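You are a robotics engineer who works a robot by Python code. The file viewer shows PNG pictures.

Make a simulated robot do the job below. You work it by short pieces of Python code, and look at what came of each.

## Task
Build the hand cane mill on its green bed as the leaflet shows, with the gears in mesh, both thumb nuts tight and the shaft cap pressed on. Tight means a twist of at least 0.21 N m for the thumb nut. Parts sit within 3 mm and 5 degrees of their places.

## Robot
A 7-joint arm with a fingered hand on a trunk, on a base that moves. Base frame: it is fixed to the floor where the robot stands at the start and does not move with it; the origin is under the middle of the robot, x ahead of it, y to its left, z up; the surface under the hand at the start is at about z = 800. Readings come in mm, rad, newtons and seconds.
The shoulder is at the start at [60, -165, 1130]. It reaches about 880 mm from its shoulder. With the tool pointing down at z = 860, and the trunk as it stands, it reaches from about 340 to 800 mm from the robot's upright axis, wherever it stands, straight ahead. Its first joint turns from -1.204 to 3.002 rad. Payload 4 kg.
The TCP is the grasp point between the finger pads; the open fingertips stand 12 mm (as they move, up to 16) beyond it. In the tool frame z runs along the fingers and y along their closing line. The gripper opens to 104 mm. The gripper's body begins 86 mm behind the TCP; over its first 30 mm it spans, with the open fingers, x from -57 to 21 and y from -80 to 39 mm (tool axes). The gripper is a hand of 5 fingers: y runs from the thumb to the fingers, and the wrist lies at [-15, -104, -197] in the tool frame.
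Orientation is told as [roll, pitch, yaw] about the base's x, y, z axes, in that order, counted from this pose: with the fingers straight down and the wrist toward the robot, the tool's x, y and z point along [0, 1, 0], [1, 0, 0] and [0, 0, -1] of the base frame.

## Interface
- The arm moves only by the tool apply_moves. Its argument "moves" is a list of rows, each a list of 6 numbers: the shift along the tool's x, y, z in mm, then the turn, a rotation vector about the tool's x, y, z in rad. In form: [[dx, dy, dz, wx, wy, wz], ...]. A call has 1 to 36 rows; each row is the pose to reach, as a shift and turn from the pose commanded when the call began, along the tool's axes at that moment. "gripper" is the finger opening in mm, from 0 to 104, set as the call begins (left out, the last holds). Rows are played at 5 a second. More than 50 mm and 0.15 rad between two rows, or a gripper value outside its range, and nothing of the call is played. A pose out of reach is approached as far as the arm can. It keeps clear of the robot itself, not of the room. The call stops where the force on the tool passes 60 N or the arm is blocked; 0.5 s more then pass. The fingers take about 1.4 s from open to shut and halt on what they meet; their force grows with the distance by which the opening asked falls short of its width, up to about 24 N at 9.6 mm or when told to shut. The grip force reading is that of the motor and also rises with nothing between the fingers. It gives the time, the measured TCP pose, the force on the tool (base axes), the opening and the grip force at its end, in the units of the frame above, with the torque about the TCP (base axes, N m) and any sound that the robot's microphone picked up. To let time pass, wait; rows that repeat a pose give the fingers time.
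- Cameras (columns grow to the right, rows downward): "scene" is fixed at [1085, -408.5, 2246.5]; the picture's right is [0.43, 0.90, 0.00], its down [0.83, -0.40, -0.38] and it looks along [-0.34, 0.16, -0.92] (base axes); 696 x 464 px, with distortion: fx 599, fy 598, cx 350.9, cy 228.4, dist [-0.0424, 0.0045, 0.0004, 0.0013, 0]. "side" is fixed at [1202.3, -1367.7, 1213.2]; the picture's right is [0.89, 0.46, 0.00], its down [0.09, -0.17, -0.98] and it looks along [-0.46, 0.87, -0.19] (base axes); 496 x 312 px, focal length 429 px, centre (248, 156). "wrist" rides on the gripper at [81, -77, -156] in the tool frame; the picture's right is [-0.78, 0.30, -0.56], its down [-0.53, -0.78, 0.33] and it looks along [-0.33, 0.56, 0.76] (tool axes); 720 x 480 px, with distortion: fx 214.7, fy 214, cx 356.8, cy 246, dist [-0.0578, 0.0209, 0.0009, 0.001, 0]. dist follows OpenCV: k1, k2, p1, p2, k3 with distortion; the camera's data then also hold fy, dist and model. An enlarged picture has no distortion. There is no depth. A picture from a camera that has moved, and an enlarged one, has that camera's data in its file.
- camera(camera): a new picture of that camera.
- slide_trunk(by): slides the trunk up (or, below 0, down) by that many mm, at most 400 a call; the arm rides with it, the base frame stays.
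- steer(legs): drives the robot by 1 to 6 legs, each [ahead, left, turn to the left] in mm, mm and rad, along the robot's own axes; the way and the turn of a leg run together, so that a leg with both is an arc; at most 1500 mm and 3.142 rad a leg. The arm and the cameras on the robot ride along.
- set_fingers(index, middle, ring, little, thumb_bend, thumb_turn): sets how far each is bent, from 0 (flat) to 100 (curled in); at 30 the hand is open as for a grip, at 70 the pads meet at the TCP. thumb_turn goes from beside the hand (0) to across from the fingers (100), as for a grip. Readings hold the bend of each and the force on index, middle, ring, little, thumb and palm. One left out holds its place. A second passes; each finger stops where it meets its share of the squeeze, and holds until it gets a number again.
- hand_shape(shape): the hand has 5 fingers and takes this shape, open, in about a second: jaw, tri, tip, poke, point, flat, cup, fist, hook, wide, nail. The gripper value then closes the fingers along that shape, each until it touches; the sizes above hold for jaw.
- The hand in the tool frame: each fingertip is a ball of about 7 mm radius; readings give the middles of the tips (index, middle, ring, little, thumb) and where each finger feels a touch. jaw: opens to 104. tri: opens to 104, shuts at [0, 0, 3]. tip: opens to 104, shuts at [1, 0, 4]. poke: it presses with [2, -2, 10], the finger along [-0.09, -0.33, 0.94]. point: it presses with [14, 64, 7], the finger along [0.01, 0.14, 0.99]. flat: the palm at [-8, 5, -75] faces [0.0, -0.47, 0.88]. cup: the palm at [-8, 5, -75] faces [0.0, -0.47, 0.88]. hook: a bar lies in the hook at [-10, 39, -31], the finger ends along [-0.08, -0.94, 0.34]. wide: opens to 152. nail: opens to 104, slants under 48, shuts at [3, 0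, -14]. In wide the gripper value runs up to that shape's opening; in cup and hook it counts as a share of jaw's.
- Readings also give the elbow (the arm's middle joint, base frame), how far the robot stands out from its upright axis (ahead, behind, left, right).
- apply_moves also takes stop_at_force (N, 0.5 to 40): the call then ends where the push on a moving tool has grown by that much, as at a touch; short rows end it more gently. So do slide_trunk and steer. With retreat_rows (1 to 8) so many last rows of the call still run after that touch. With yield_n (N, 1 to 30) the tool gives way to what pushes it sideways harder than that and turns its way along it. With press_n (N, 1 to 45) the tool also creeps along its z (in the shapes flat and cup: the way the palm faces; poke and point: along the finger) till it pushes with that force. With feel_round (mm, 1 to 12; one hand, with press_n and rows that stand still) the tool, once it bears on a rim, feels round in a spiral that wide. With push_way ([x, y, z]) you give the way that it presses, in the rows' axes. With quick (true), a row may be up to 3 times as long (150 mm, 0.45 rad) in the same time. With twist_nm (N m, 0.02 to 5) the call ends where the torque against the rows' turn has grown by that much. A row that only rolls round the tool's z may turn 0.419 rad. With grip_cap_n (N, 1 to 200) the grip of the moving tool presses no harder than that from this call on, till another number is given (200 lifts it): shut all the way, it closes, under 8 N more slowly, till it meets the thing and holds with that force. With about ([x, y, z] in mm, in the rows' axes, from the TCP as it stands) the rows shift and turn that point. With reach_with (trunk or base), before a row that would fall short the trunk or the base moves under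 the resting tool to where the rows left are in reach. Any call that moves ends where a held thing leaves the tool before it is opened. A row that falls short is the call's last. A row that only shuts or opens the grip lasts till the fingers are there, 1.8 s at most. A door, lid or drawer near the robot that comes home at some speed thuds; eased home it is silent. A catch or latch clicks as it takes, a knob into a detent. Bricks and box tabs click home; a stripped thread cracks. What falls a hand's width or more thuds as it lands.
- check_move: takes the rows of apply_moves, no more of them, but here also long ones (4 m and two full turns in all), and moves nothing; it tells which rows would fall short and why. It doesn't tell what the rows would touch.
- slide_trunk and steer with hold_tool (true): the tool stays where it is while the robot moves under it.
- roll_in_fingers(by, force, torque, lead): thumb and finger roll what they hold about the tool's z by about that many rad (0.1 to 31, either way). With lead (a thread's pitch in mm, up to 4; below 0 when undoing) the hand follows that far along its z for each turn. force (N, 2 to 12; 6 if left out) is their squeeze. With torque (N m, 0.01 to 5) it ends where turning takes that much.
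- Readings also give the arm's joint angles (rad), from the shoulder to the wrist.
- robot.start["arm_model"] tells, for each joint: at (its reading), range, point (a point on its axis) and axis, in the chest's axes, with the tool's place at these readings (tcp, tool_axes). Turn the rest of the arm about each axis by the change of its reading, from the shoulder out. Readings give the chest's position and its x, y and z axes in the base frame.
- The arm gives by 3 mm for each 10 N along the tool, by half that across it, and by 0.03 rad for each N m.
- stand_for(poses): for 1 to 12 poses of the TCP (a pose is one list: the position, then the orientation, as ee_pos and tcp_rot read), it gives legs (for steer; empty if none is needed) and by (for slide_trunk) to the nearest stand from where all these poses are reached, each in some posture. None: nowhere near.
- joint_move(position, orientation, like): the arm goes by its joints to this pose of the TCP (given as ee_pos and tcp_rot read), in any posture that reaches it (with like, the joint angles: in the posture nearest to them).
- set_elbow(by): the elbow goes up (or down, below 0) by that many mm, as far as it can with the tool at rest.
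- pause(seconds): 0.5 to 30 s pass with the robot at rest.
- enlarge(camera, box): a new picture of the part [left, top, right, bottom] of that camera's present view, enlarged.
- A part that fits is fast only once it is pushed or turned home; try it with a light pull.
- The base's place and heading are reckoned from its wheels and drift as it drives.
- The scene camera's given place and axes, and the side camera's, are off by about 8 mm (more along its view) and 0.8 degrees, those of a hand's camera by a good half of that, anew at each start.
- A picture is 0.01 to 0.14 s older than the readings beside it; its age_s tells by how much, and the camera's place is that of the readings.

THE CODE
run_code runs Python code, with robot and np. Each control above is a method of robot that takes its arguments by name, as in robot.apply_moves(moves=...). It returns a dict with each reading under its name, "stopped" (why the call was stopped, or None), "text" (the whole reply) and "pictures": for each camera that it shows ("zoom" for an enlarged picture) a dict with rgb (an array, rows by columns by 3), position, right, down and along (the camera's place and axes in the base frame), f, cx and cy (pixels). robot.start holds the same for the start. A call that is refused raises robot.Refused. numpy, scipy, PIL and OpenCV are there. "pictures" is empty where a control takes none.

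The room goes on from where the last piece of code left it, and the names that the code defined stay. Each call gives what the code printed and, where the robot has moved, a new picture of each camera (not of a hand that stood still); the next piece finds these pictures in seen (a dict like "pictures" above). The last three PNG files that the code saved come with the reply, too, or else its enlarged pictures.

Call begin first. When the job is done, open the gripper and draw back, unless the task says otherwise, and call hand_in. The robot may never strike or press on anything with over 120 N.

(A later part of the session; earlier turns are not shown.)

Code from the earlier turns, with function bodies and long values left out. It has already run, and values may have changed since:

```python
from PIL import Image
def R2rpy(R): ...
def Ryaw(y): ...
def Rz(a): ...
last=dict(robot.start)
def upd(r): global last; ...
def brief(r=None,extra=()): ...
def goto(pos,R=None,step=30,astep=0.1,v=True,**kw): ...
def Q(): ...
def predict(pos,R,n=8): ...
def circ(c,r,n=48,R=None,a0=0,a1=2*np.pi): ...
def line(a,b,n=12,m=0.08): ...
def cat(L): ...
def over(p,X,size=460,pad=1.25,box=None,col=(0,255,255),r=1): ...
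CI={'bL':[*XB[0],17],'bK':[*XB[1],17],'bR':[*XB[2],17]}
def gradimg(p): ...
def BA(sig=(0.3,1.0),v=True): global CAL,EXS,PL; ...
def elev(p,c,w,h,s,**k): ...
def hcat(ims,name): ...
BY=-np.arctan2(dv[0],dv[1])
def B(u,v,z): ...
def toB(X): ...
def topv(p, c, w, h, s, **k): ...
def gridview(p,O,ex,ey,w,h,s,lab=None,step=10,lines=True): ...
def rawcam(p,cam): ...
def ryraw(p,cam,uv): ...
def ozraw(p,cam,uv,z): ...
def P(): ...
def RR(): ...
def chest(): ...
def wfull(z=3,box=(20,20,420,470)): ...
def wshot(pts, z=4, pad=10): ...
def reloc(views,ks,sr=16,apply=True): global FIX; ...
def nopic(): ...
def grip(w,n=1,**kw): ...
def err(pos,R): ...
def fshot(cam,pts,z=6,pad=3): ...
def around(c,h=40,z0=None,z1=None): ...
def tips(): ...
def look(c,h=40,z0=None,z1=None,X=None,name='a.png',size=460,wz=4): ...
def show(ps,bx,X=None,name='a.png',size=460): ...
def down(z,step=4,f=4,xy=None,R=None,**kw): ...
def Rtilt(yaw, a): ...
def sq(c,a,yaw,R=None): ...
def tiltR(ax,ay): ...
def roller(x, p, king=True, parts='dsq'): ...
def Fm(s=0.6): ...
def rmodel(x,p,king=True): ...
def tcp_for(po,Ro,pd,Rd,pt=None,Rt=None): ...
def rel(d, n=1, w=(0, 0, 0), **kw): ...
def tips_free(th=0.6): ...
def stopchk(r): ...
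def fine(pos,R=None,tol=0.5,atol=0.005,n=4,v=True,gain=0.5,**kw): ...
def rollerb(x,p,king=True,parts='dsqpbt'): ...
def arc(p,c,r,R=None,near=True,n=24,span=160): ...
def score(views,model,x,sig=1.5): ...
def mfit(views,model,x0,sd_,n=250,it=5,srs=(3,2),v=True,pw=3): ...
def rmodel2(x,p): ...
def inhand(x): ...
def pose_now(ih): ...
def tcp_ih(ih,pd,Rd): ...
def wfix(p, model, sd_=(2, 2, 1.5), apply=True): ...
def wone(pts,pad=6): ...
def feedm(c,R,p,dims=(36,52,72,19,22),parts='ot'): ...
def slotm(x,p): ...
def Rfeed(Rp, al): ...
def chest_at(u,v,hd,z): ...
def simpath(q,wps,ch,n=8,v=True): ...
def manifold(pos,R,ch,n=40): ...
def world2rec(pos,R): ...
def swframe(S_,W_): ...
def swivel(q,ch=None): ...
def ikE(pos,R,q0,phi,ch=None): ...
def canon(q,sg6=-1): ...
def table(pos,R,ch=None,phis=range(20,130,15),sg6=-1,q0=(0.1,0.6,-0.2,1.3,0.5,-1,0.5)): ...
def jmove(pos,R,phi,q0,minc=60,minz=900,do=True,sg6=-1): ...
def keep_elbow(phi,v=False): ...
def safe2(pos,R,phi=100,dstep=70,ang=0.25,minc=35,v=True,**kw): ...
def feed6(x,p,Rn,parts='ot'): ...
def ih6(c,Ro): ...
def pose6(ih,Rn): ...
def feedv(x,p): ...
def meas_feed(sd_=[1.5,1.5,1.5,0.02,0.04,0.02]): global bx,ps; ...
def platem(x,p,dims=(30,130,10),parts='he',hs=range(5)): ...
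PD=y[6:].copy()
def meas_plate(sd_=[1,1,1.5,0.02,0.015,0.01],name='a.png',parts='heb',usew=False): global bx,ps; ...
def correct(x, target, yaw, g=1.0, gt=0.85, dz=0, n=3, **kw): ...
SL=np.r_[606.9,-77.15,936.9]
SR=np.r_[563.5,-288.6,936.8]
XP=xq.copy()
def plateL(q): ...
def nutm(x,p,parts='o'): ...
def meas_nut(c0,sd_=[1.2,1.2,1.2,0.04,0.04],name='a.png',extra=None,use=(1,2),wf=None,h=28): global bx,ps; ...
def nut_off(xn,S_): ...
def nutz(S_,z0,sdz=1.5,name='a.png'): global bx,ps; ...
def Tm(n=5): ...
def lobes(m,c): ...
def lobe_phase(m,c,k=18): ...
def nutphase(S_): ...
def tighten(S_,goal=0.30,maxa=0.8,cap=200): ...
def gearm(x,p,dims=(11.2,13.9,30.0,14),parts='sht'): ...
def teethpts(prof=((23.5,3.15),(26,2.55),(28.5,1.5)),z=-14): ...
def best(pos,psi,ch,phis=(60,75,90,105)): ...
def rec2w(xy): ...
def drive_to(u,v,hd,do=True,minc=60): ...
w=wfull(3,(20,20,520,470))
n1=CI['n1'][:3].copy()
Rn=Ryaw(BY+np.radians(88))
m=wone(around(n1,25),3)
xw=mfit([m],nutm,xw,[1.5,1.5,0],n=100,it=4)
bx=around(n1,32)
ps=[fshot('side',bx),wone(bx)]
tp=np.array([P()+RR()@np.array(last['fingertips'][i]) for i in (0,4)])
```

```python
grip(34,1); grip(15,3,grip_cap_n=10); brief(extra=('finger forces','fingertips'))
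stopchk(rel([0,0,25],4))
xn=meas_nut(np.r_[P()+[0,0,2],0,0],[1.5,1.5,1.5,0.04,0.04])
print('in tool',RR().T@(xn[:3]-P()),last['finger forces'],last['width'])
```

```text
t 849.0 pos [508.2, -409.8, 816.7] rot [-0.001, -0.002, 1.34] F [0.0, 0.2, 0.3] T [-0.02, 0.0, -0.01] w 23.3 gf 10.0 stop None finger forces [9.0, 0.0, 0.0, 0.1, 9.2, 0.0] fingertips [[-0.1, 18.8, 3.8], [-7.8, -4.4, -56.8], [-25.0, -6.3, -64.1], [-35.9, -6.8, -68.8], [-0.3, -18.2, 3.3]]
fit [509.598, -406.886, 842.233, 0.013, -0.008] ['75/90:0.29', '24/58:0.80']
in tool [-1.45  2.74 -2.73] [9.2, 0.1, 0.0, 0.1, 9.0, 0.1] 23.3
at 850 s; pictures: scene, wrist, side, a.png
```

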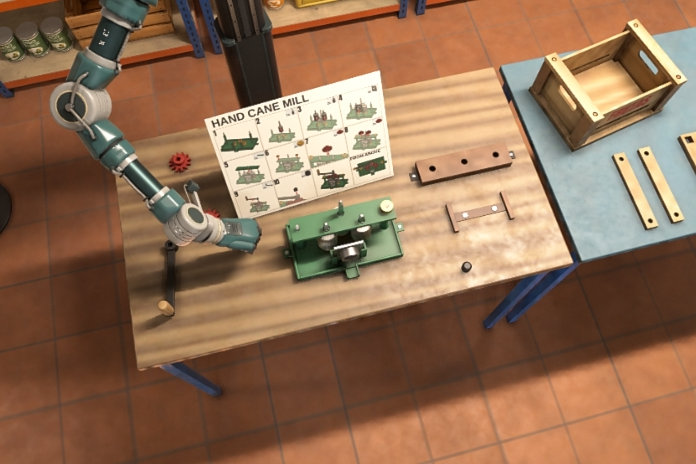

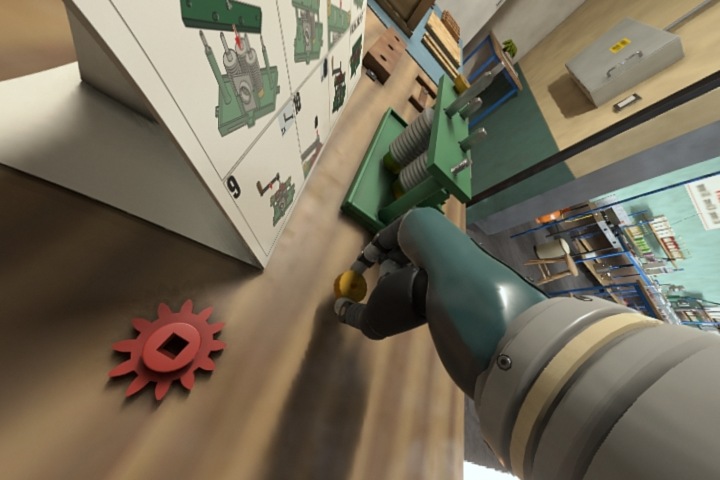

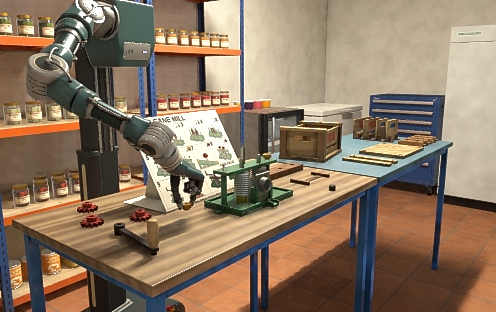

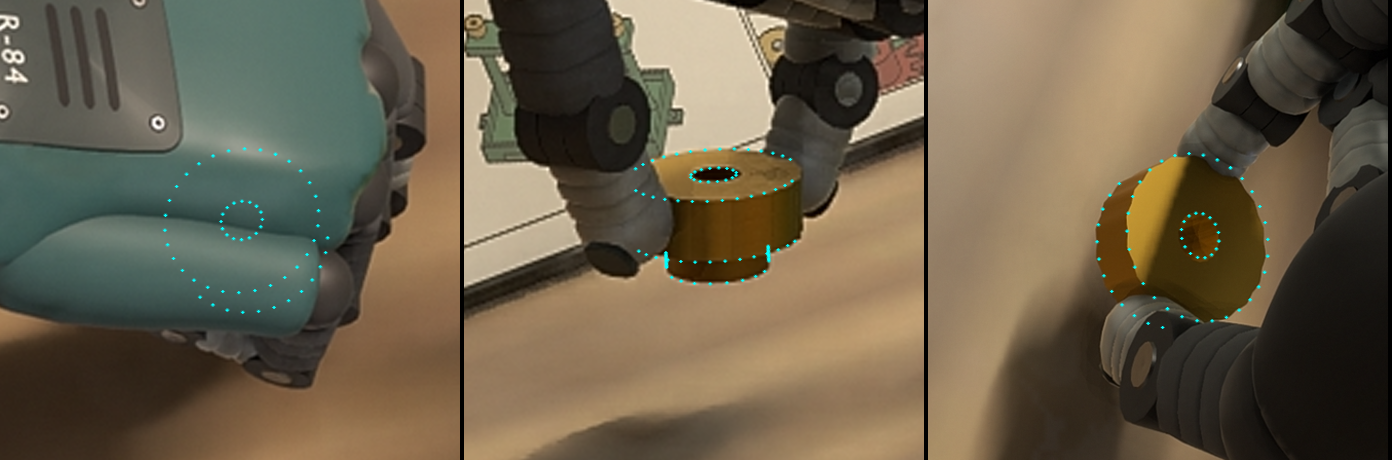

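```python
def plateR(q):
    c=XP[:3]; R=Rz(XP[5]); f=lambda u,v,z=0:c+R@np.array([u,v,z]); hu,hv,th=PD
    return cat([line(f(-hu,-hv),f(-hu,-40),20,0.03),line(f(-hu,-hv),f(hu,-hv),14,0.03),line(f(-hu,-hv,-th),f(-hu,-40,-th),20,0.03),line(f(-hu,-hv,-th),f(hu,-hv,-th),14,0.03)])
safe2(np.r_[P()[:2],985],RR(),phi=88,v=False)
Rs=Ryaw(BY+np.radians(50))
safe2(SR+[0,0,45],Rs,phi=90)
stopchk(goto(SR+[-1,-1.5,17+5-2.3],Rs,step=8,stop_at_force=3))
xn=meas_nut(np.r_[P()+[1,1.5,2.3],0,0],[1.5,1.5,1.5,0.04,0.04],wf=plateR,extra=np.vstack([plateR(None)[0],circ(SR,3.3,12)[0]]))
print('off',nut_off(xn,SR),'in tool',RR().T@(xn[:3]-P()),last['finger forces'],last['width'])
```

```text
at [ 562.6 -290.9  981.8] [0.01 0.   0.66] q [ 0.98  0.9  -1.4   1.81  0.92 -0.76  0.38] F [0.5, -0.7, -1.2] clear 130 margin 0.70 sw 85 chest z 1376.3
t 860.7 pos [563.8, -289.7, 957.3] rot [-0.003, -0.005, 0.664] F [0.5, 0.7, 0.0] T [-0.03, -0.02, 0.02] w 23.3 gf 10.1 stop None
fit [1.984, -0.911, 0.0] ['51/68:0.26']
fit [565.993, -288.194, 959.823, 0.008, 0.007] ['86/90:0.12', '28/58:0.87']
off [2.38 0.55 6.02] in tool [-1.05  1.55 -3.91] [9.1, 0.0, 0.0, 0.0, 9.1, 0.0] 23.3
at 861 s; pictures: scene, wrist, side, a.png
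```

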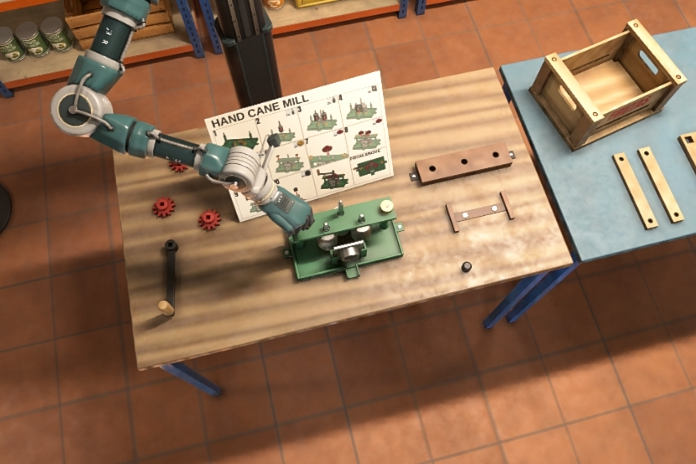

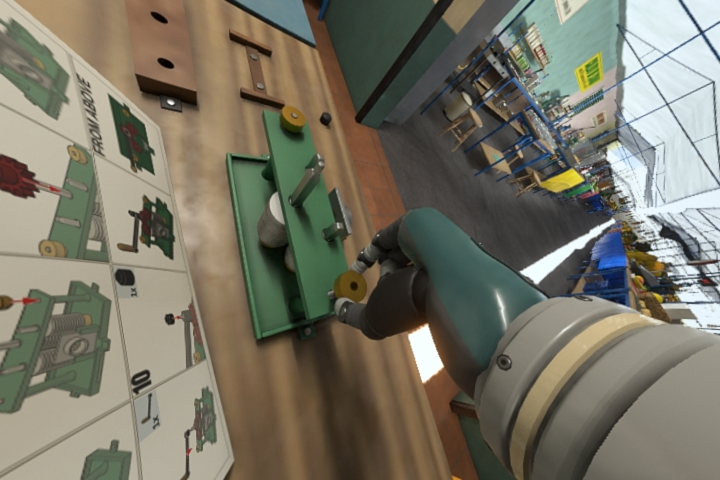

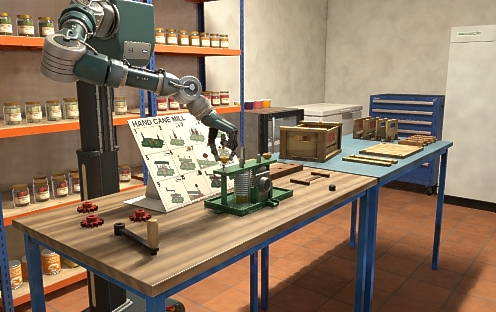

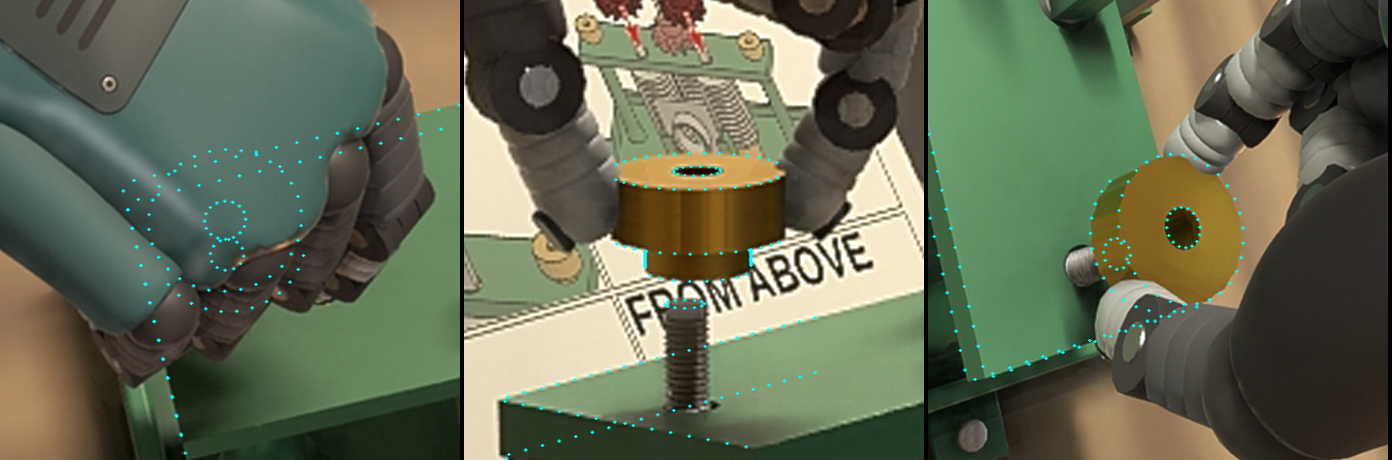

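```python
for i in range(3):
    o=nut_off(xn,SR)
    if np.hypot(o[0],o[1])<0.45 and i>0: break
    d=np.r_[-o[0],-o[1],2.5-o[2]]
    stopchk(rel(d,3,stop_at_force=3))
    xn=meas_nut(np.r_[xn[:3]+d,xn[3:]],[1,1,1,0.03,0.03],wf=plateR,extra=np.vstack([plateR(None)[0],circ(SR,3.3,12)[0]]))
    print('off',nut_off(xn,SR),xn[3:])
```

```text
fit [1.0, -0.549, 0.0] ['53/68:0.19']
fit [563.115, -288.51, 956.963, 0.004, 0.01] ['89/90:0.15', '37/58:0.64']
off [-0.56  0.17  3.16] [0.   0.01]
fit [1.624, -0.438, 0.0] ['53/68:0.17']
fit [563.712, -289.109, 955.745, 0.003, 0.012] ['89/90:0.09', '34/58:0.68']
off [ 0.01 -0.46  1.95] [0.   0.01]
fit [2.359, -0.478, 0.0] ['54/68:0.20']
fit [563.702, -288.447, 956.283, 0.004, 0.005] ['87/90:0.16', '27/58:0.94']
off [0.13 0.22 2.48] [0. 0.]
at 864 s; pictures: scene, wrist, side, a.png
```

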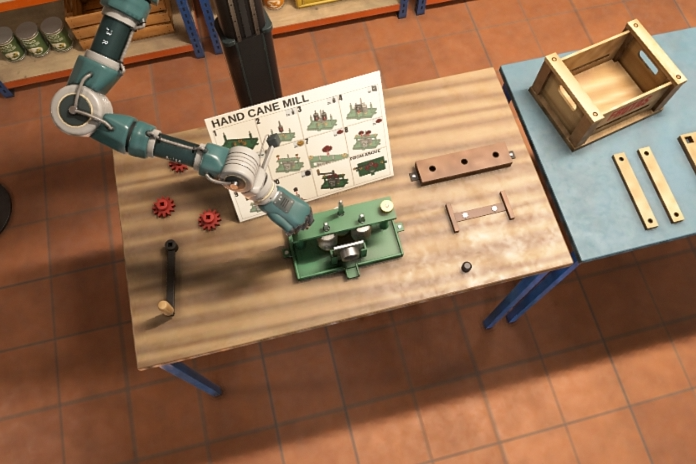

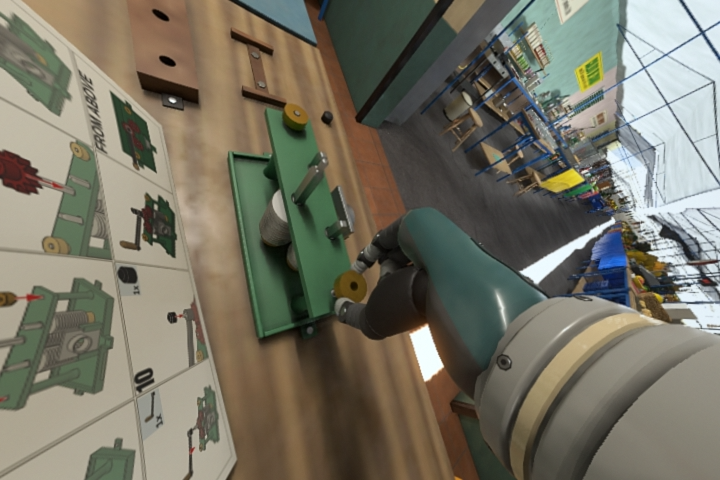

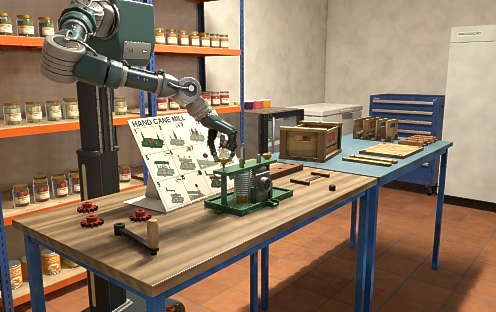

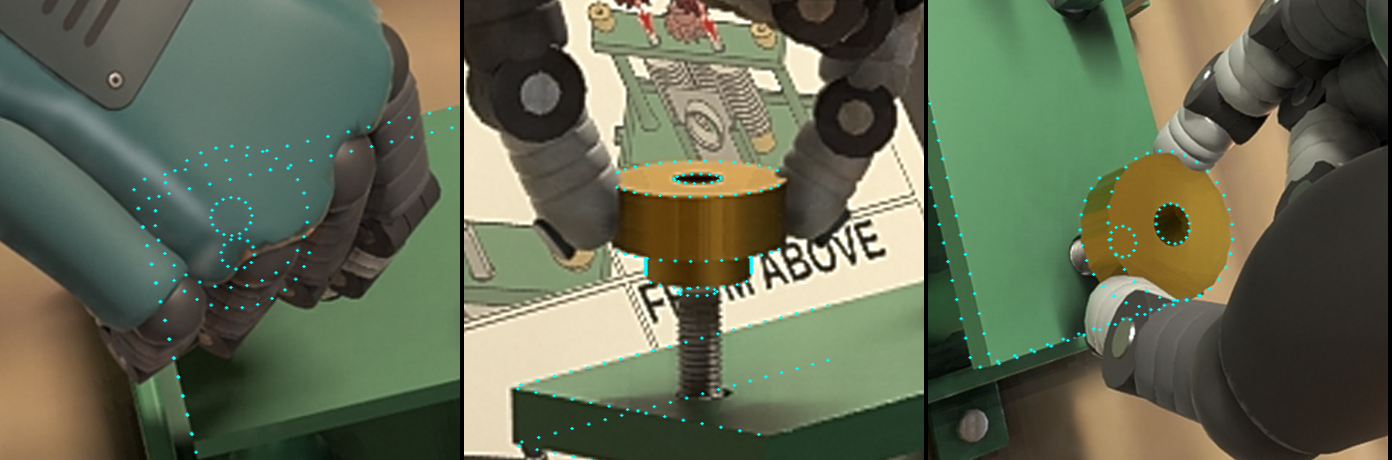

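```python
z0=P()[2]
r=rel([0,0,-19],24,stop_at_force=3); brief(extra=('finger forces',)); print('went',z0-P()[2],Fm())
x=nutz(SR,xn[2]-(z0-P()[2]))
```

```text
t 868.9 pos [561.8, -289.9, 937.3] rot [-0.003, -0.005, 0.664] F [0.2, -1.3, 0.2] T [-0.02, -0.03, -0.03] w 23.1 gf 9.6 stop stopped in row 24: the force on the tool changed by as much as was asked; the commanded pose now lies on the row's line, as far along as the tool got finger forces [9.2, 0.0, 0.0, 0.1, 9.4, 0.1]
went 18.40000000000009 [ 0.76 -1.85  0.2 ]
nut top z 940.00, gap under it 3.60 [0.2 0. ]
at 870 s; pictures: scene, wrist, side, a.png
```

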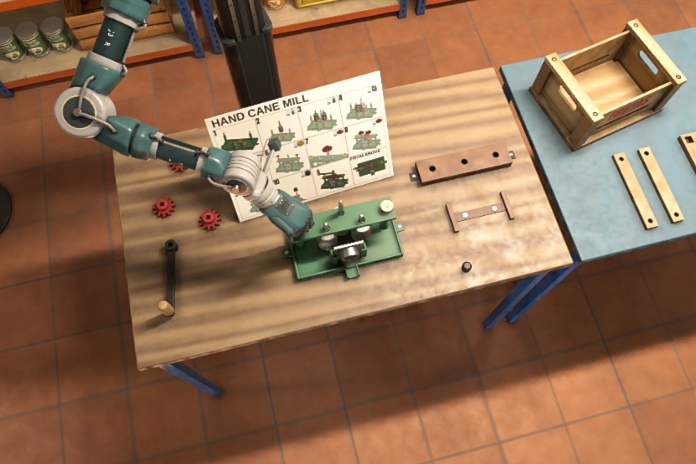

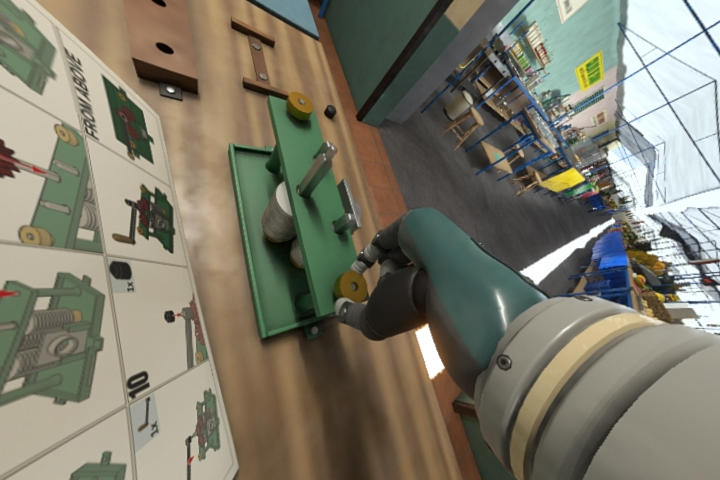

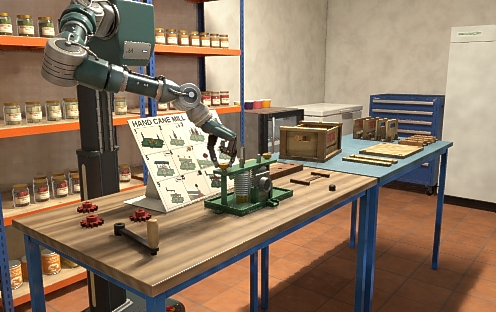

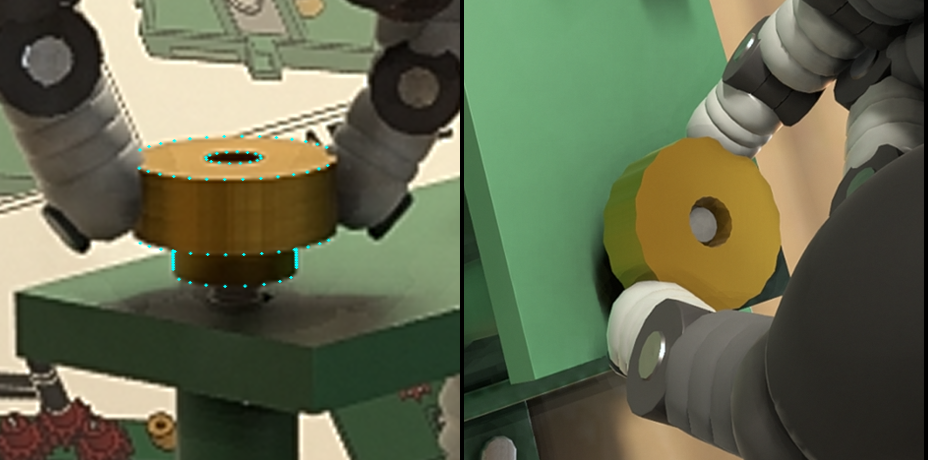

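```python
r=upd(robot.roll_in_fingers(by=6.0,force=7,torque=0.1,lead=1.5)); print(r['text'][:900])
x=nutz(SR,938.6)
```

```text
t: 888.1
ee_pos: [562.6, -290.6, 937.4]
tcp_rot: [-0.003, -0.005, 0.664]
force: [0.0, 0.3, -0.2]
ft_torque: [-0.02, 0.0, -0.02]
width: 31.4
gripper_force: 0.0
shape: tip
bend: [58.0, 96.0, 97.0, 99.0, 60.0, 100.0]
finger forces: [0.1, 0.1, 0.0, 0.0, 0.0, 0.0]
fingertips: [[5.0, 23.2, 5.0], [-8.6, -2.4, -50.8], [-25.5, -5.2, -58.3], [-35.6, -6.7, -66.2], [-4.7, -24.3, 3.7]]
joint angles: [0.904, 0.857, -1.412, 1.731, 0.84, -0.679, 0.377]
elbow: [283.0, -592.2, 1231.9]
trunk travel left (down, up): [-871.0, 39.0]
robot x, y, heading: [35.3, -181.5, -0.004]
stands out: [583.0, 240.0, 240.0, 484.0]
chest position: [37.7, -185.9, 1376.4]
chest axes: [[1.0, -0.0043, -0.0024], [0.0043, 1.0, 0.0028], [0.0023, -0.0028, 1.0]]
fingers rolled: 5.969
strokes: 9
nut top z 938.41, gap under it 2.01 [0.23 0.  ]
at 888 s; pictures: scene, wrist, side, a.png
```

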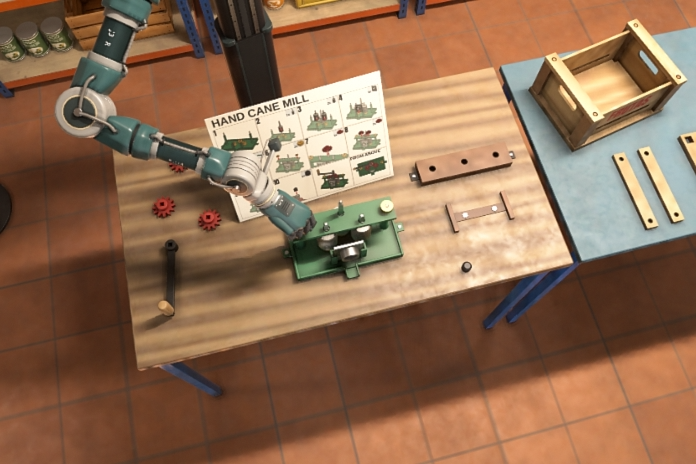

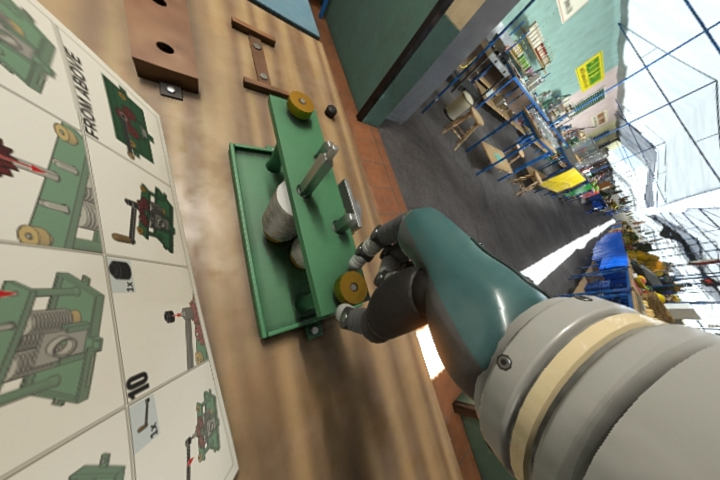

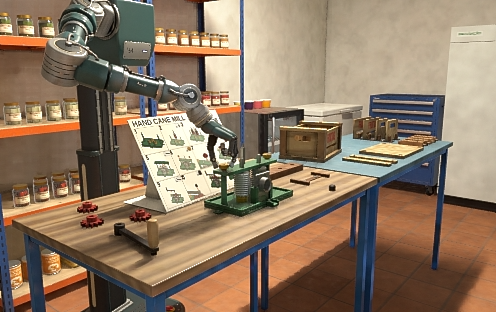

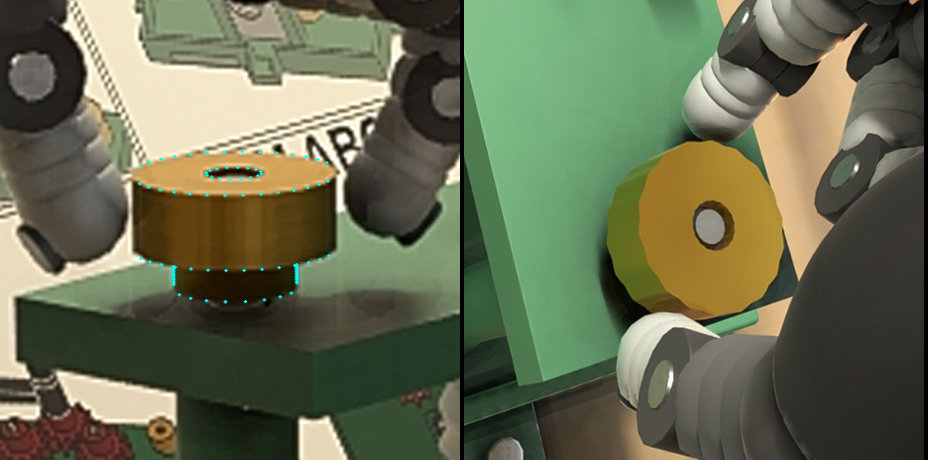

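```python
stopchk(rel([0,0,-1.2],2,stop_at_force=3))
r=upd(robot.roll_in_fingers(by=11.0,force=7,torque=0.1,lead=1.5)); print(r['stopped'],r['text'][-260:]); brief()
x=nutz(SR,936.5)
```

```text
the twist at the wrist rose to the torque asked for 
stands out: [583.0, 240.0, 240.0, 484.0]
chest position: [37.7, -185.9, 1376.4]
chest axes: [[1.0, -0.0046, -0.0024], [0.0046, 1.0, 0.0027], [0.0023, -0.0028, 1.0]]
fingers rolled: 9.058
strokes: 12
stopped: the twist at the wrist rose to the torque asked for
t 915.5 pos [561.7, -290.6, 932.2] rot [-0.003, -0.005, 0.664] F [0.3, 0.1, -0.2] T [-0.02, 0.06, 0.01] w 35.2 gf 0.1 stop the twist at the wrist rose to the torque asked for
nut top z 936.21, gap under it -0.19 [0.25 0.  ]
at 916 s; pictures: scene, wrist, side, a.png
```

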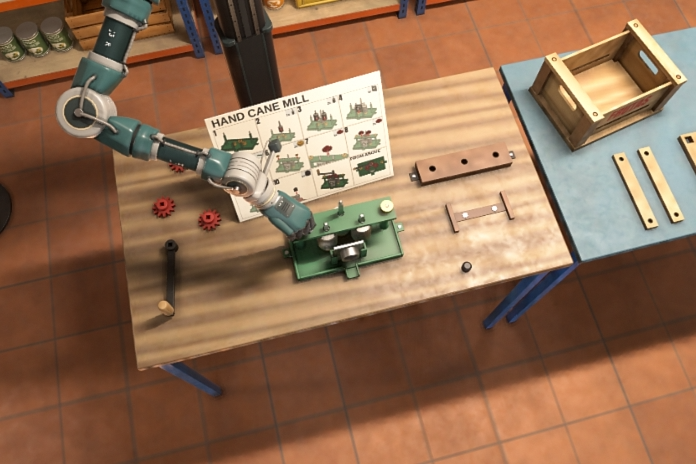

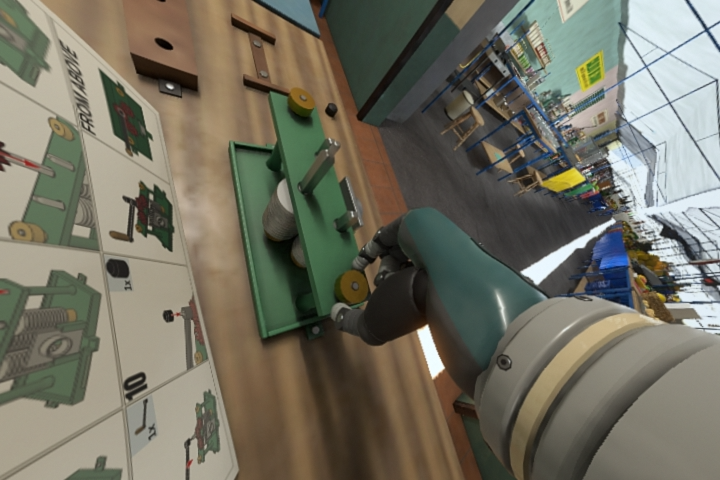

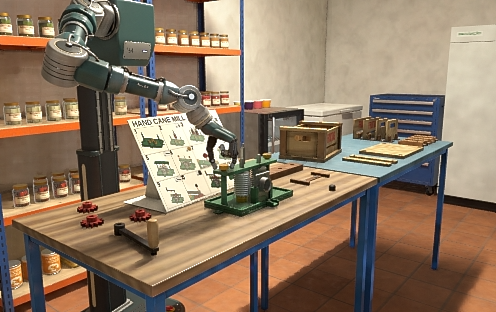

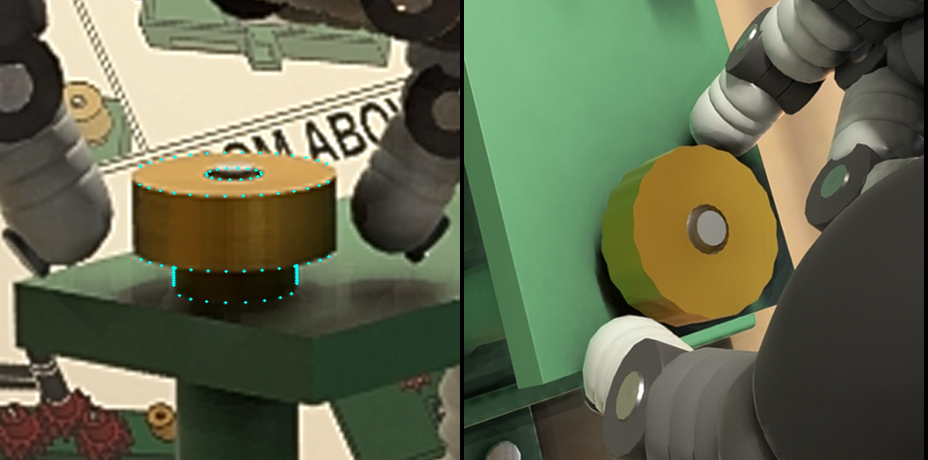

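```python
grip(44,1); stopchk(rel([0,0,35],3,stop_at_force=4))
upd(robot.hand_shape(shape='tri')); grip(44,2)
Rs=Ryaw(BY+np.radians(58))
safe2(SR+[-1.5,-1,22],Rs,phi=90)
print([predict(SR,Ryaw(BY+np.radians(a)),3)[:3] for a in (58,10)])
ph,m,xw=nutphase(SR); print(ph,xw-SR)
stopchk(rel(np.r_[xw[:2],SR[2]+8]-P(),3,stop_at_force=3))
ph,m,xw=nutphase(SR); print(ph,xw-SR)
stopchk(rel(np.r_[xw[:2],936.3-2.3]-P(),4,stop_at_force=3))
ph,m,xw=nutphase(SR); print('in tool',RR().T@(xw[:3]-P()),last['force'],last['finger forces'])
bx=around(SR+[10,20,5],50); ps=[fshot('side',bx),wone(bx)]
tp=np.array([P()+RR()@np.array(last['fingertips'][i]) for i in (0,1,4)])
show(ps,bx,tp,size=600)
```

```text
at [ 562.8 -290.1  958.6] [0.   0.   0.81] q [ 0.98  0.88 -1.44  1.73  1.08 -0.68  0.09] F [0.2, -0.3, 0.7] clear 119 margin 0.79 sw 87 chest z 1376.4
[(108.34542329040906, np.float64(0.8029150889647667), np.float64(1.4924092090390816e-05)), (np.float64(72.70115954102263), np.float64(0.6882735001585594), np.float64(0.0008106935031906327))]
(13.8, 0.17, 70) [-0.54 -0.55 -0.5 ]
(14.2, 0.18, 70) [ 0.32 -1.19 -0.5 ]
in tool [ 3.56 -0.67 -2.5 ] [-0.4, 0.8, 0.6] [0.0, 0.1, 0.1, 0.0, 0.0, 0.1]
at 925 s; pictures: scene, wrist, side, a.png
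```

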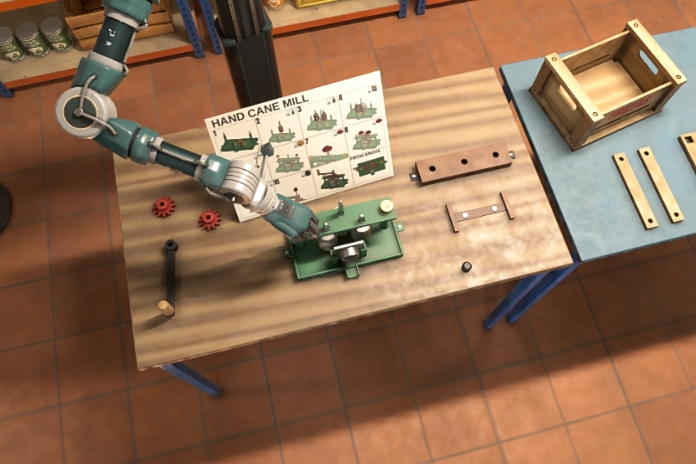

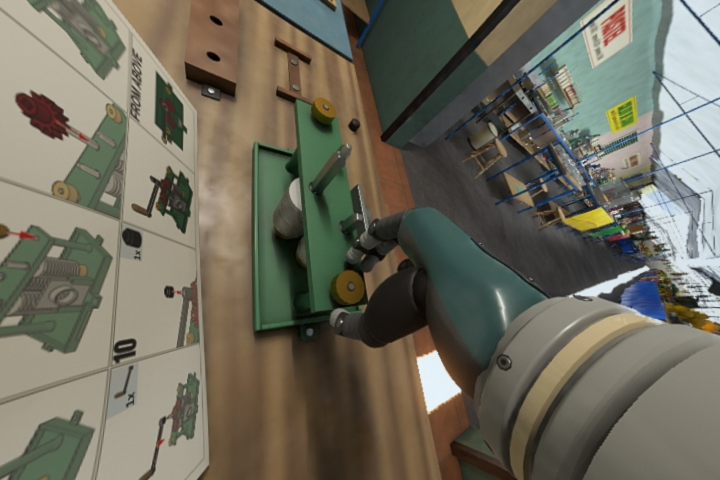

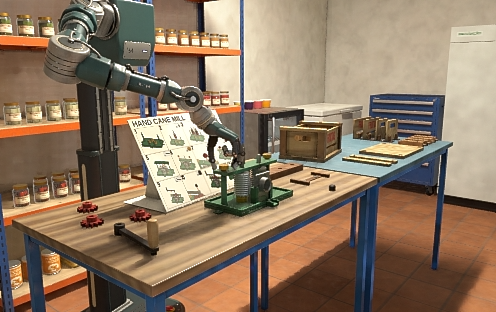

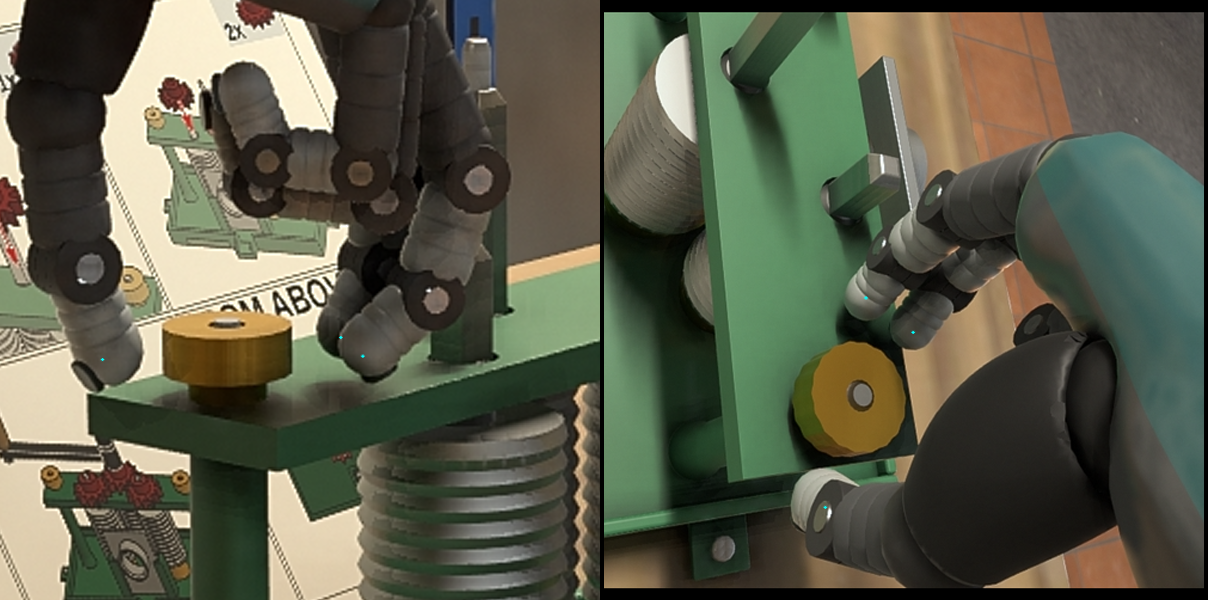

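```python
print(xw-SR,P()-SR)
for i in range(3):
    ph,m,xw=nutphase(SR); it=RR().T@(xw[:3]-P()); print(ph,'in tool',it,P()-SR)
    if np.hypot(it[0]-0.3,it[1])<0.9: break
    stopchk(rel(RR()@np.r_[it[0]-0.3,it[1],0]*0.85,2,stop_at_force=3))
hcat([over(m,nutm(xw,m)[0],600)],'a.png')
```

```text
[-0.89 -0.65 -0.5 ] [ 2.15 -2.62 -3.  ]
(3.5, 0.16, 60) in tool [ 3.1  -0.96 -2.5 ] [ 2.15 -2.62 -3.  ]
(12.3, 0.15, 65) in tool [ 1.75  0.17 -3.4 ] [-0.35 -1.32 -3.9 ]
(12.8, 0.18, 65) in tool [-0.76  0.45 -1.9 ] [-2.15  0.17 -2.4 ]
at 927 s; pictures: scene, wrist, side, a.png
```

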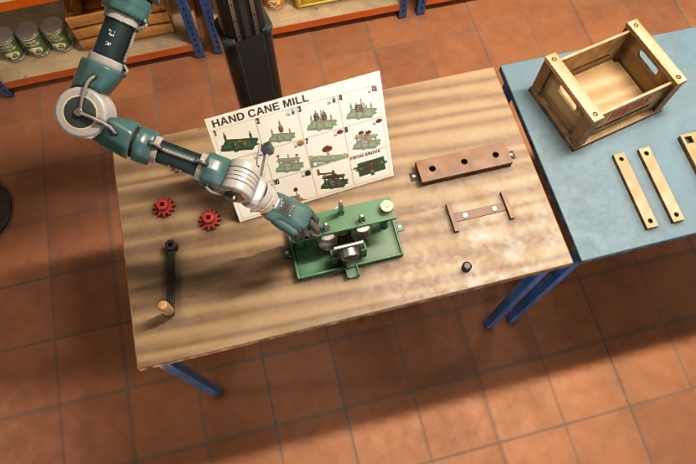

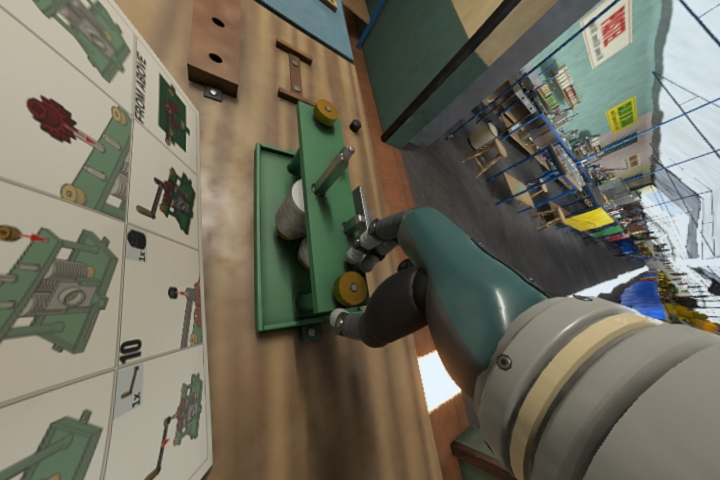

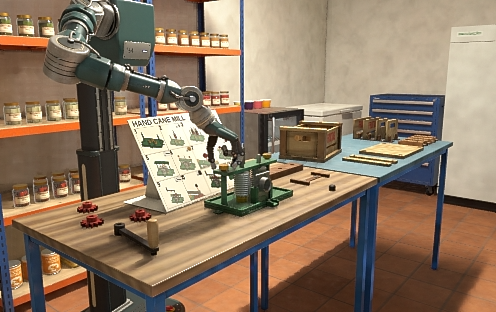

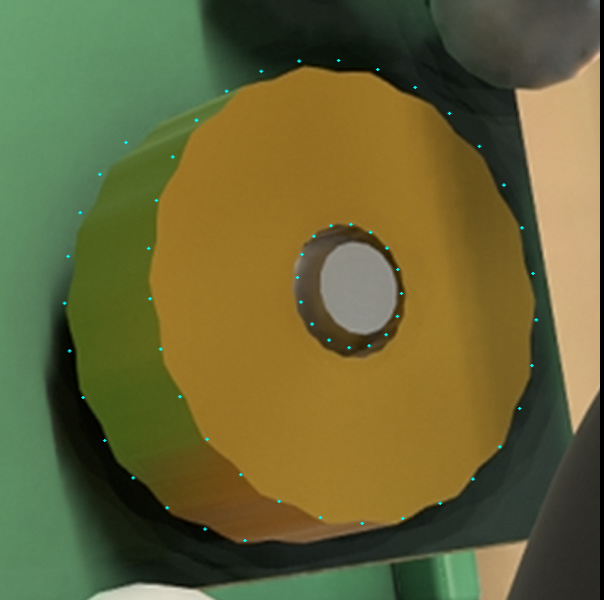

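```python
a,Tz=tighten(SR); print(a,Tz); brief(extra=('fingertips',))
nopic()
```

```text
free [ 0.    0.01 -0.  ] [ 0.17 -0.22 -0.07] (13.2, 0.14, 67)
[7.6, 9.8, 0.1, 0.1, 15.0, 0.1] [[6.6, 12.6, 4.2], [-6.1, 12.7, 3.2], None, None, [0.7, -16.1, 3.1]]
gripped [ 0.02 -0.03  0.01] [ 1.07  0.4  -0.13]
a 0.07 first 0.06 Tz 0.146 [-1.5  1.4  0. ] [13.5, 12.6, 0.0, 0.0, 22.8, 0.0] thumb x -0.5 (12.6, 0.11, 60) None
a 0.14 first 0.20 Tz 0.191 [ 0.2  1.1 -0.1] [14.4, 11.7, 0.0, 0.0, 21.7, 0.1] thumb x 0.4 (7.7, 0.15, 65) None
a 0.18 first 0.16 Tz 0.186 [ 0.5 -0.2  0.4] [11.8, 9.7, 0.0, 0.0, 21.4, 0.0] thumb x 0.4 (4.4, 0.17, 61) None
a 0.22 first 0.21 Tz 0.166 [-0.4  2.4  0.3] [12.5, 11.2, 0.0, 0.1, 21.4, 0.1] thumb x -0.2 (4.8, 0.18, 63) None
a 0.29 first 0.21 Tz 0.213 [-0.4  2.8 -0. ] [12.5, 11.4, 0.1, 0.1, 22.0, 0.0] thumb x -0.2 (18.4, 0.12, 62) None
a 0.33 first 0.24 Tz 0.226 [0.  2.3 0.1] [18.0, 15.7, 0.1, 0.0, 23.9, 0.0] thumb x -1.6 (19.2, 0.12, 57) None
a 0.37 first 0.22 Tz 0.256 [ 0.7  1.8 -0.5] [18.0, 14.6, 0.0, 0.1, 23.2, 0.1] thumb x 0.3 (17.4, 0.1, 59) None
a 0.41 first 0.28 Tz 0.243 [2.8 0.6 0.2] [15.6, 15.2, 0.0, 0.0, 21.9, 0.0] thumb x 0.3 (13.1, 0.03, 62) None
a 0.45 first 0.28 Tz 0.273 [2.4 0.8 0.6] [16.2, 15.6, 0.0, 0.0, 22.4, 0.0] thumb x 0.3 (12.5, 0.07, 67) None
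a 0.49 first 0.23 Tz 0.221 [ 1.4  0.9 -0.2] [12.7, 16.0, 0.0, 0.0, 17.4, 0.0] thumb x 6.6 (12.7, 0.08, 58) None
a 0.53 first 0.06 Tz -0.034 [-1.1  6.2 -0.2] [6.2, 16.8, 0.0, 0.1, 23.9, 0.1] thumb x 4.0 (13.9, 0.15, 44) None
0.5299999999999999 -0.03416666666666667
t 964.4 pos [562.1, -286.6, 934.7] rot [0.004, 0.003, 0.285] F [-1.4, 7.1, -0.2] T [0.0, -0.05, -0.07] w 17.4 gf 23.4 stop None fingertips [[9.3, 12.0, 2.7], [-10.6, 15.8, 4.3], [-25.0, -3.8, -65.1], [-37.5, -5.1, -70.0], [4.0, -18.1, 2.2]]
at 964 s; pictures: scene, wrist, side, z.png
```

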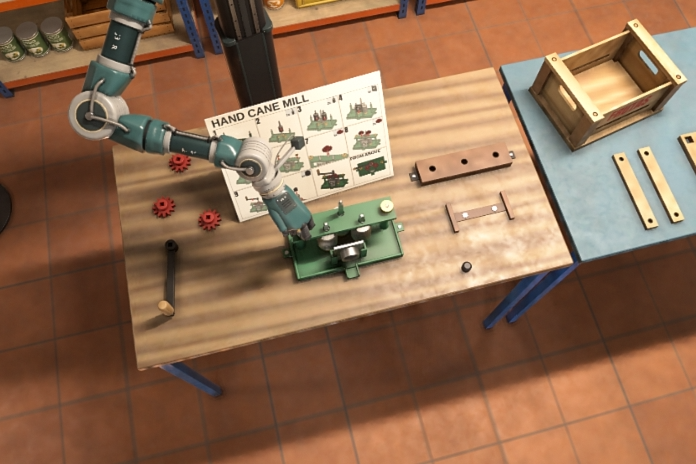

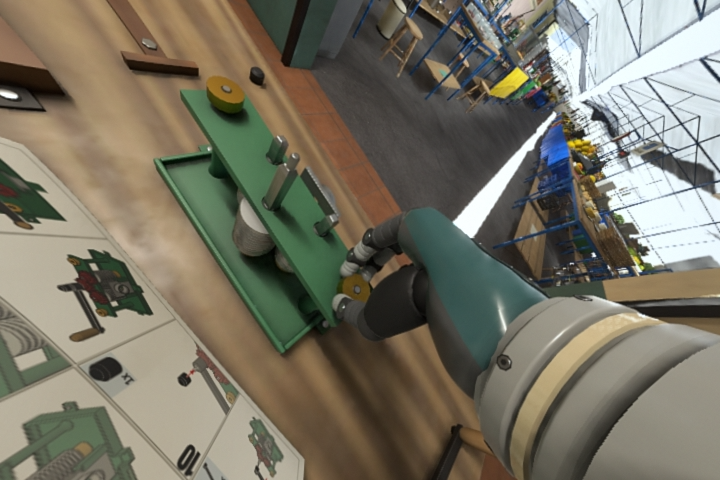

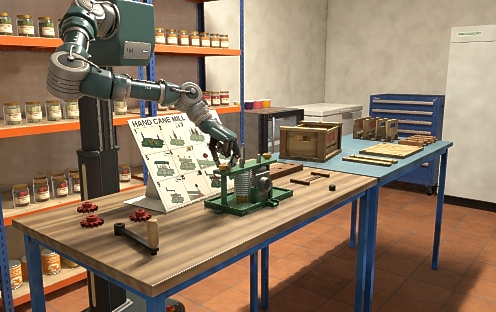

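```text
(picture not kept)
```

```python
grip(26,1); grip(44,2); print(Fm(),last['finger forces'])
stopchk(rel([0,0,14],3,stop_at_force=4))
safe2(SR+[-1.5,-0.5,14],Ryaw(BY+np.radians(58)),phi=90)
ph,m,xw=nutphase(SR); print(ph,xw-SR)
stopchk(rel(np.r_[xw[:2],936.3-2.6]-P(),5,stop_at_force=3))
for i in range(3):
    ph,m,xw=nutphase(SR); it=RR().T@(xw[:3]-P()); print(ph,'in tool',it,P()-SR)
    if np.hypot(it[0]-0.3,it[1])<1.0: break
    stopchk(rel(RR()@np.r_[it[0]-0.3,it[1],0]*0.7,2,stop_at_force=3))
a,Tz=tighten(SR,goal=0.295,maxa=0.4); print(a,Tz); brief(extra=('fingertips',))
nopic()
```

```text
[ 0.05 -0.38  0.44] [0.1, 0.1, 0.1, 0.0, 0.0, 0.1]
at [ 562.1 -287.8  950.2] [0.   0.   0.81] q [ 1.29  0.85 -1.89  1.71  1.08 -0.46  0.3 ] F [-0.3, 0.7, 0.0] clear 115 margin 0.68 sw 104 chest z 1375.3
(13.0, 0.03, 65) [-2.06 -0.39 -0.5 ]
(3.1, 0.23, 64) in tool [-0.95  2.71 -1.81] [-2.65 -0.83 -2.3 ]
(12.2, 0.05, 68) in tool [ 0.61 -1.63 -2.6 ] [ 0.85 -0.62 -3.1 ]
(13.1, 0.18, 70) in tool [-0.28 -1.96 -2.9 ] [-0.75  0.88 -3.4 ]
free [-0.02 -0.01  0.  ] [ 0.02  0.3  -0.1 ] (13.3, 0.17, 71)
[10.2, 10.5, 0.0, 0.0, 20.8, 0.0] [[7.2, 12.2, 3.9], [-7.3, 14.1, 4.0], None, None, [0.6, -12.9, 3.6]]
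gripped [0.   0.   0.02] [-3.67  1.37 -0.27]
a 0.07 first 0.09 Tz 0.092 [-3.8  2.1  0.5] [10.2, 12.2, 0.0, 0.0, 22.5, 0.0] thumb x -0.8 (13.9, 0.09, 59) None
a 0.14 first 0.12 Tz 0.149 [-2.8  2.8 -0.2] [11.4, 12.4, 0.1, 0.0, 20.4, 0.0] thumb x 0.7 (14.1, 0.12, 63) None
a 0.21 first 0.24 Tz 0.249 [-2.1  2.4 -0.2] [10.0, 13.2, 0.0, 0.0, 20.7, 0.2] thumb x 1.5 (11.3, 0.08, 61) None
a 0.25 first 0.26 Tz 0.197 [-2.3  1.9  0.3] [12.6, 11.0, 0.0, 0.1, 20.5, 0.0] thumb x 1.5 (12.8, 0.15, 63) None
a 0.29 first 0.23 Tz 0.232 [-2.9  2.6  0.6] [13.6, 10.9, 0.0, 0.0, 21.4, 0.0] thumb x 0.2 (11.9, 0.16, 66) None
a 0.33 first 0.26 Tz 0.277 [-2.8  2.8  0. ] [15.9, 11.4, 0.0, 0.1, 21.8, 0.0] thumb x -0.4 (10.1, 0.16, 66) None
a 0.37 first 0.27 Tz 0.247 [-2.8  3.1 -0. ] [15.1, 12.0, 0.0, 0.0, 22.1, 0.0] thumb x 0.1 (5.7, 0.11, 65) None
a 0.41 first 0.28 Tz 0.262 [-2.2  2.9 -0.1] [14.9, 12.5, 0.0, 0.0, 22.6, 0.1] thumb x -1.2 (7.6, 0.15, 66) None
0.4099999999999999 0.26166666666666666
t 1005.5 pos [560.1, -290.6, 934.4] rot [-0.001, 0.0, 0.405] F [-1.5, 3.5, 0.0] T [0.04, 0.01, 0.25] w 20.1 gf 24.4 stop None fingertips [[8.5, 16.1, 3.1], [-10.9, 18.2, 3.0], [-25.0, -4.2, -66.3], [-37.3, -4.9, -71.0], [-1.2, -18.1, 2.4]]
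at 1006 s; pictures: scene, wrist, side, z.png
```

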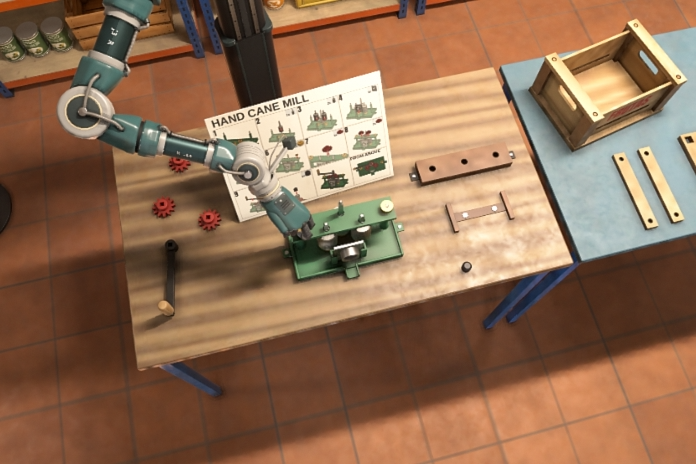

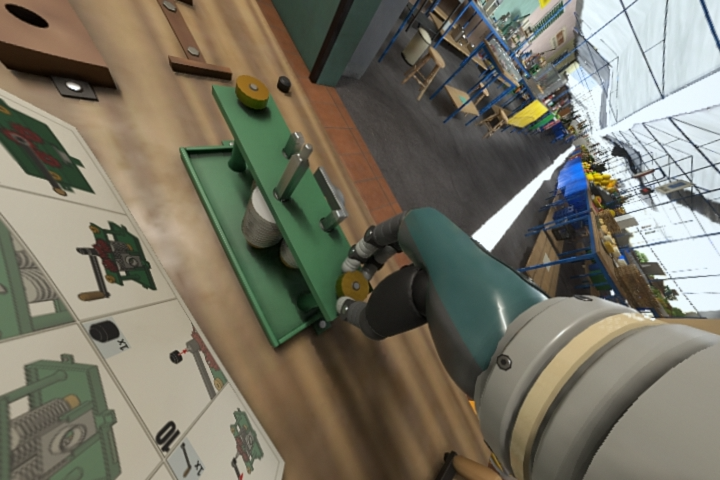

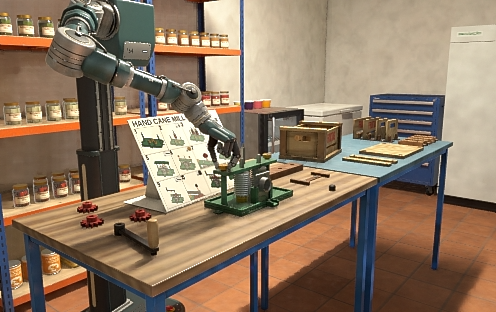

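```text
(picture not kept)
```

```python
for i in range(4):
    r=rel([0,0,0],2,[0,0,-0.04]); T,F=Tm(5)
    print('Tz %.3f'%T[2],F.round(1),last['finger forces'],'thumb x',last['fingertips'][4][0],nutphase(SR)[0],r['stopped'],r.get('sound'))
    if T[2]>0.295 or T[2]<0.18 or abs(last['fingertips'][4][0])>5: break
grip(26,1); grip(44,2); print(Fm(),last['finger forces'],nutphase(SR)[0])
stopchk(rel([0,0,60],4,stop_at_force=5))
x=nutz(SR,936.3); print(nutphase(SR)[0])
```

```text
Tz 0.304 [-1.6  3.5  0.3] [16.3, 11.5, 0.0, 0.0, 22.3, 0.0] thumb x 0.0 (7.4, 0.15, 63) None None
[-0.06 -0.37  0.03] [0.0, 0.1, 0.1, 0.0, 0.1, 0.0] (7.4, 0.18, 71)
nut top z 936.20, gap under it -0.20 [0.26 0.  ]
(7.3, 0.17, 71)
at 1015 s; pictures: scene, wrist, side, a.png
```

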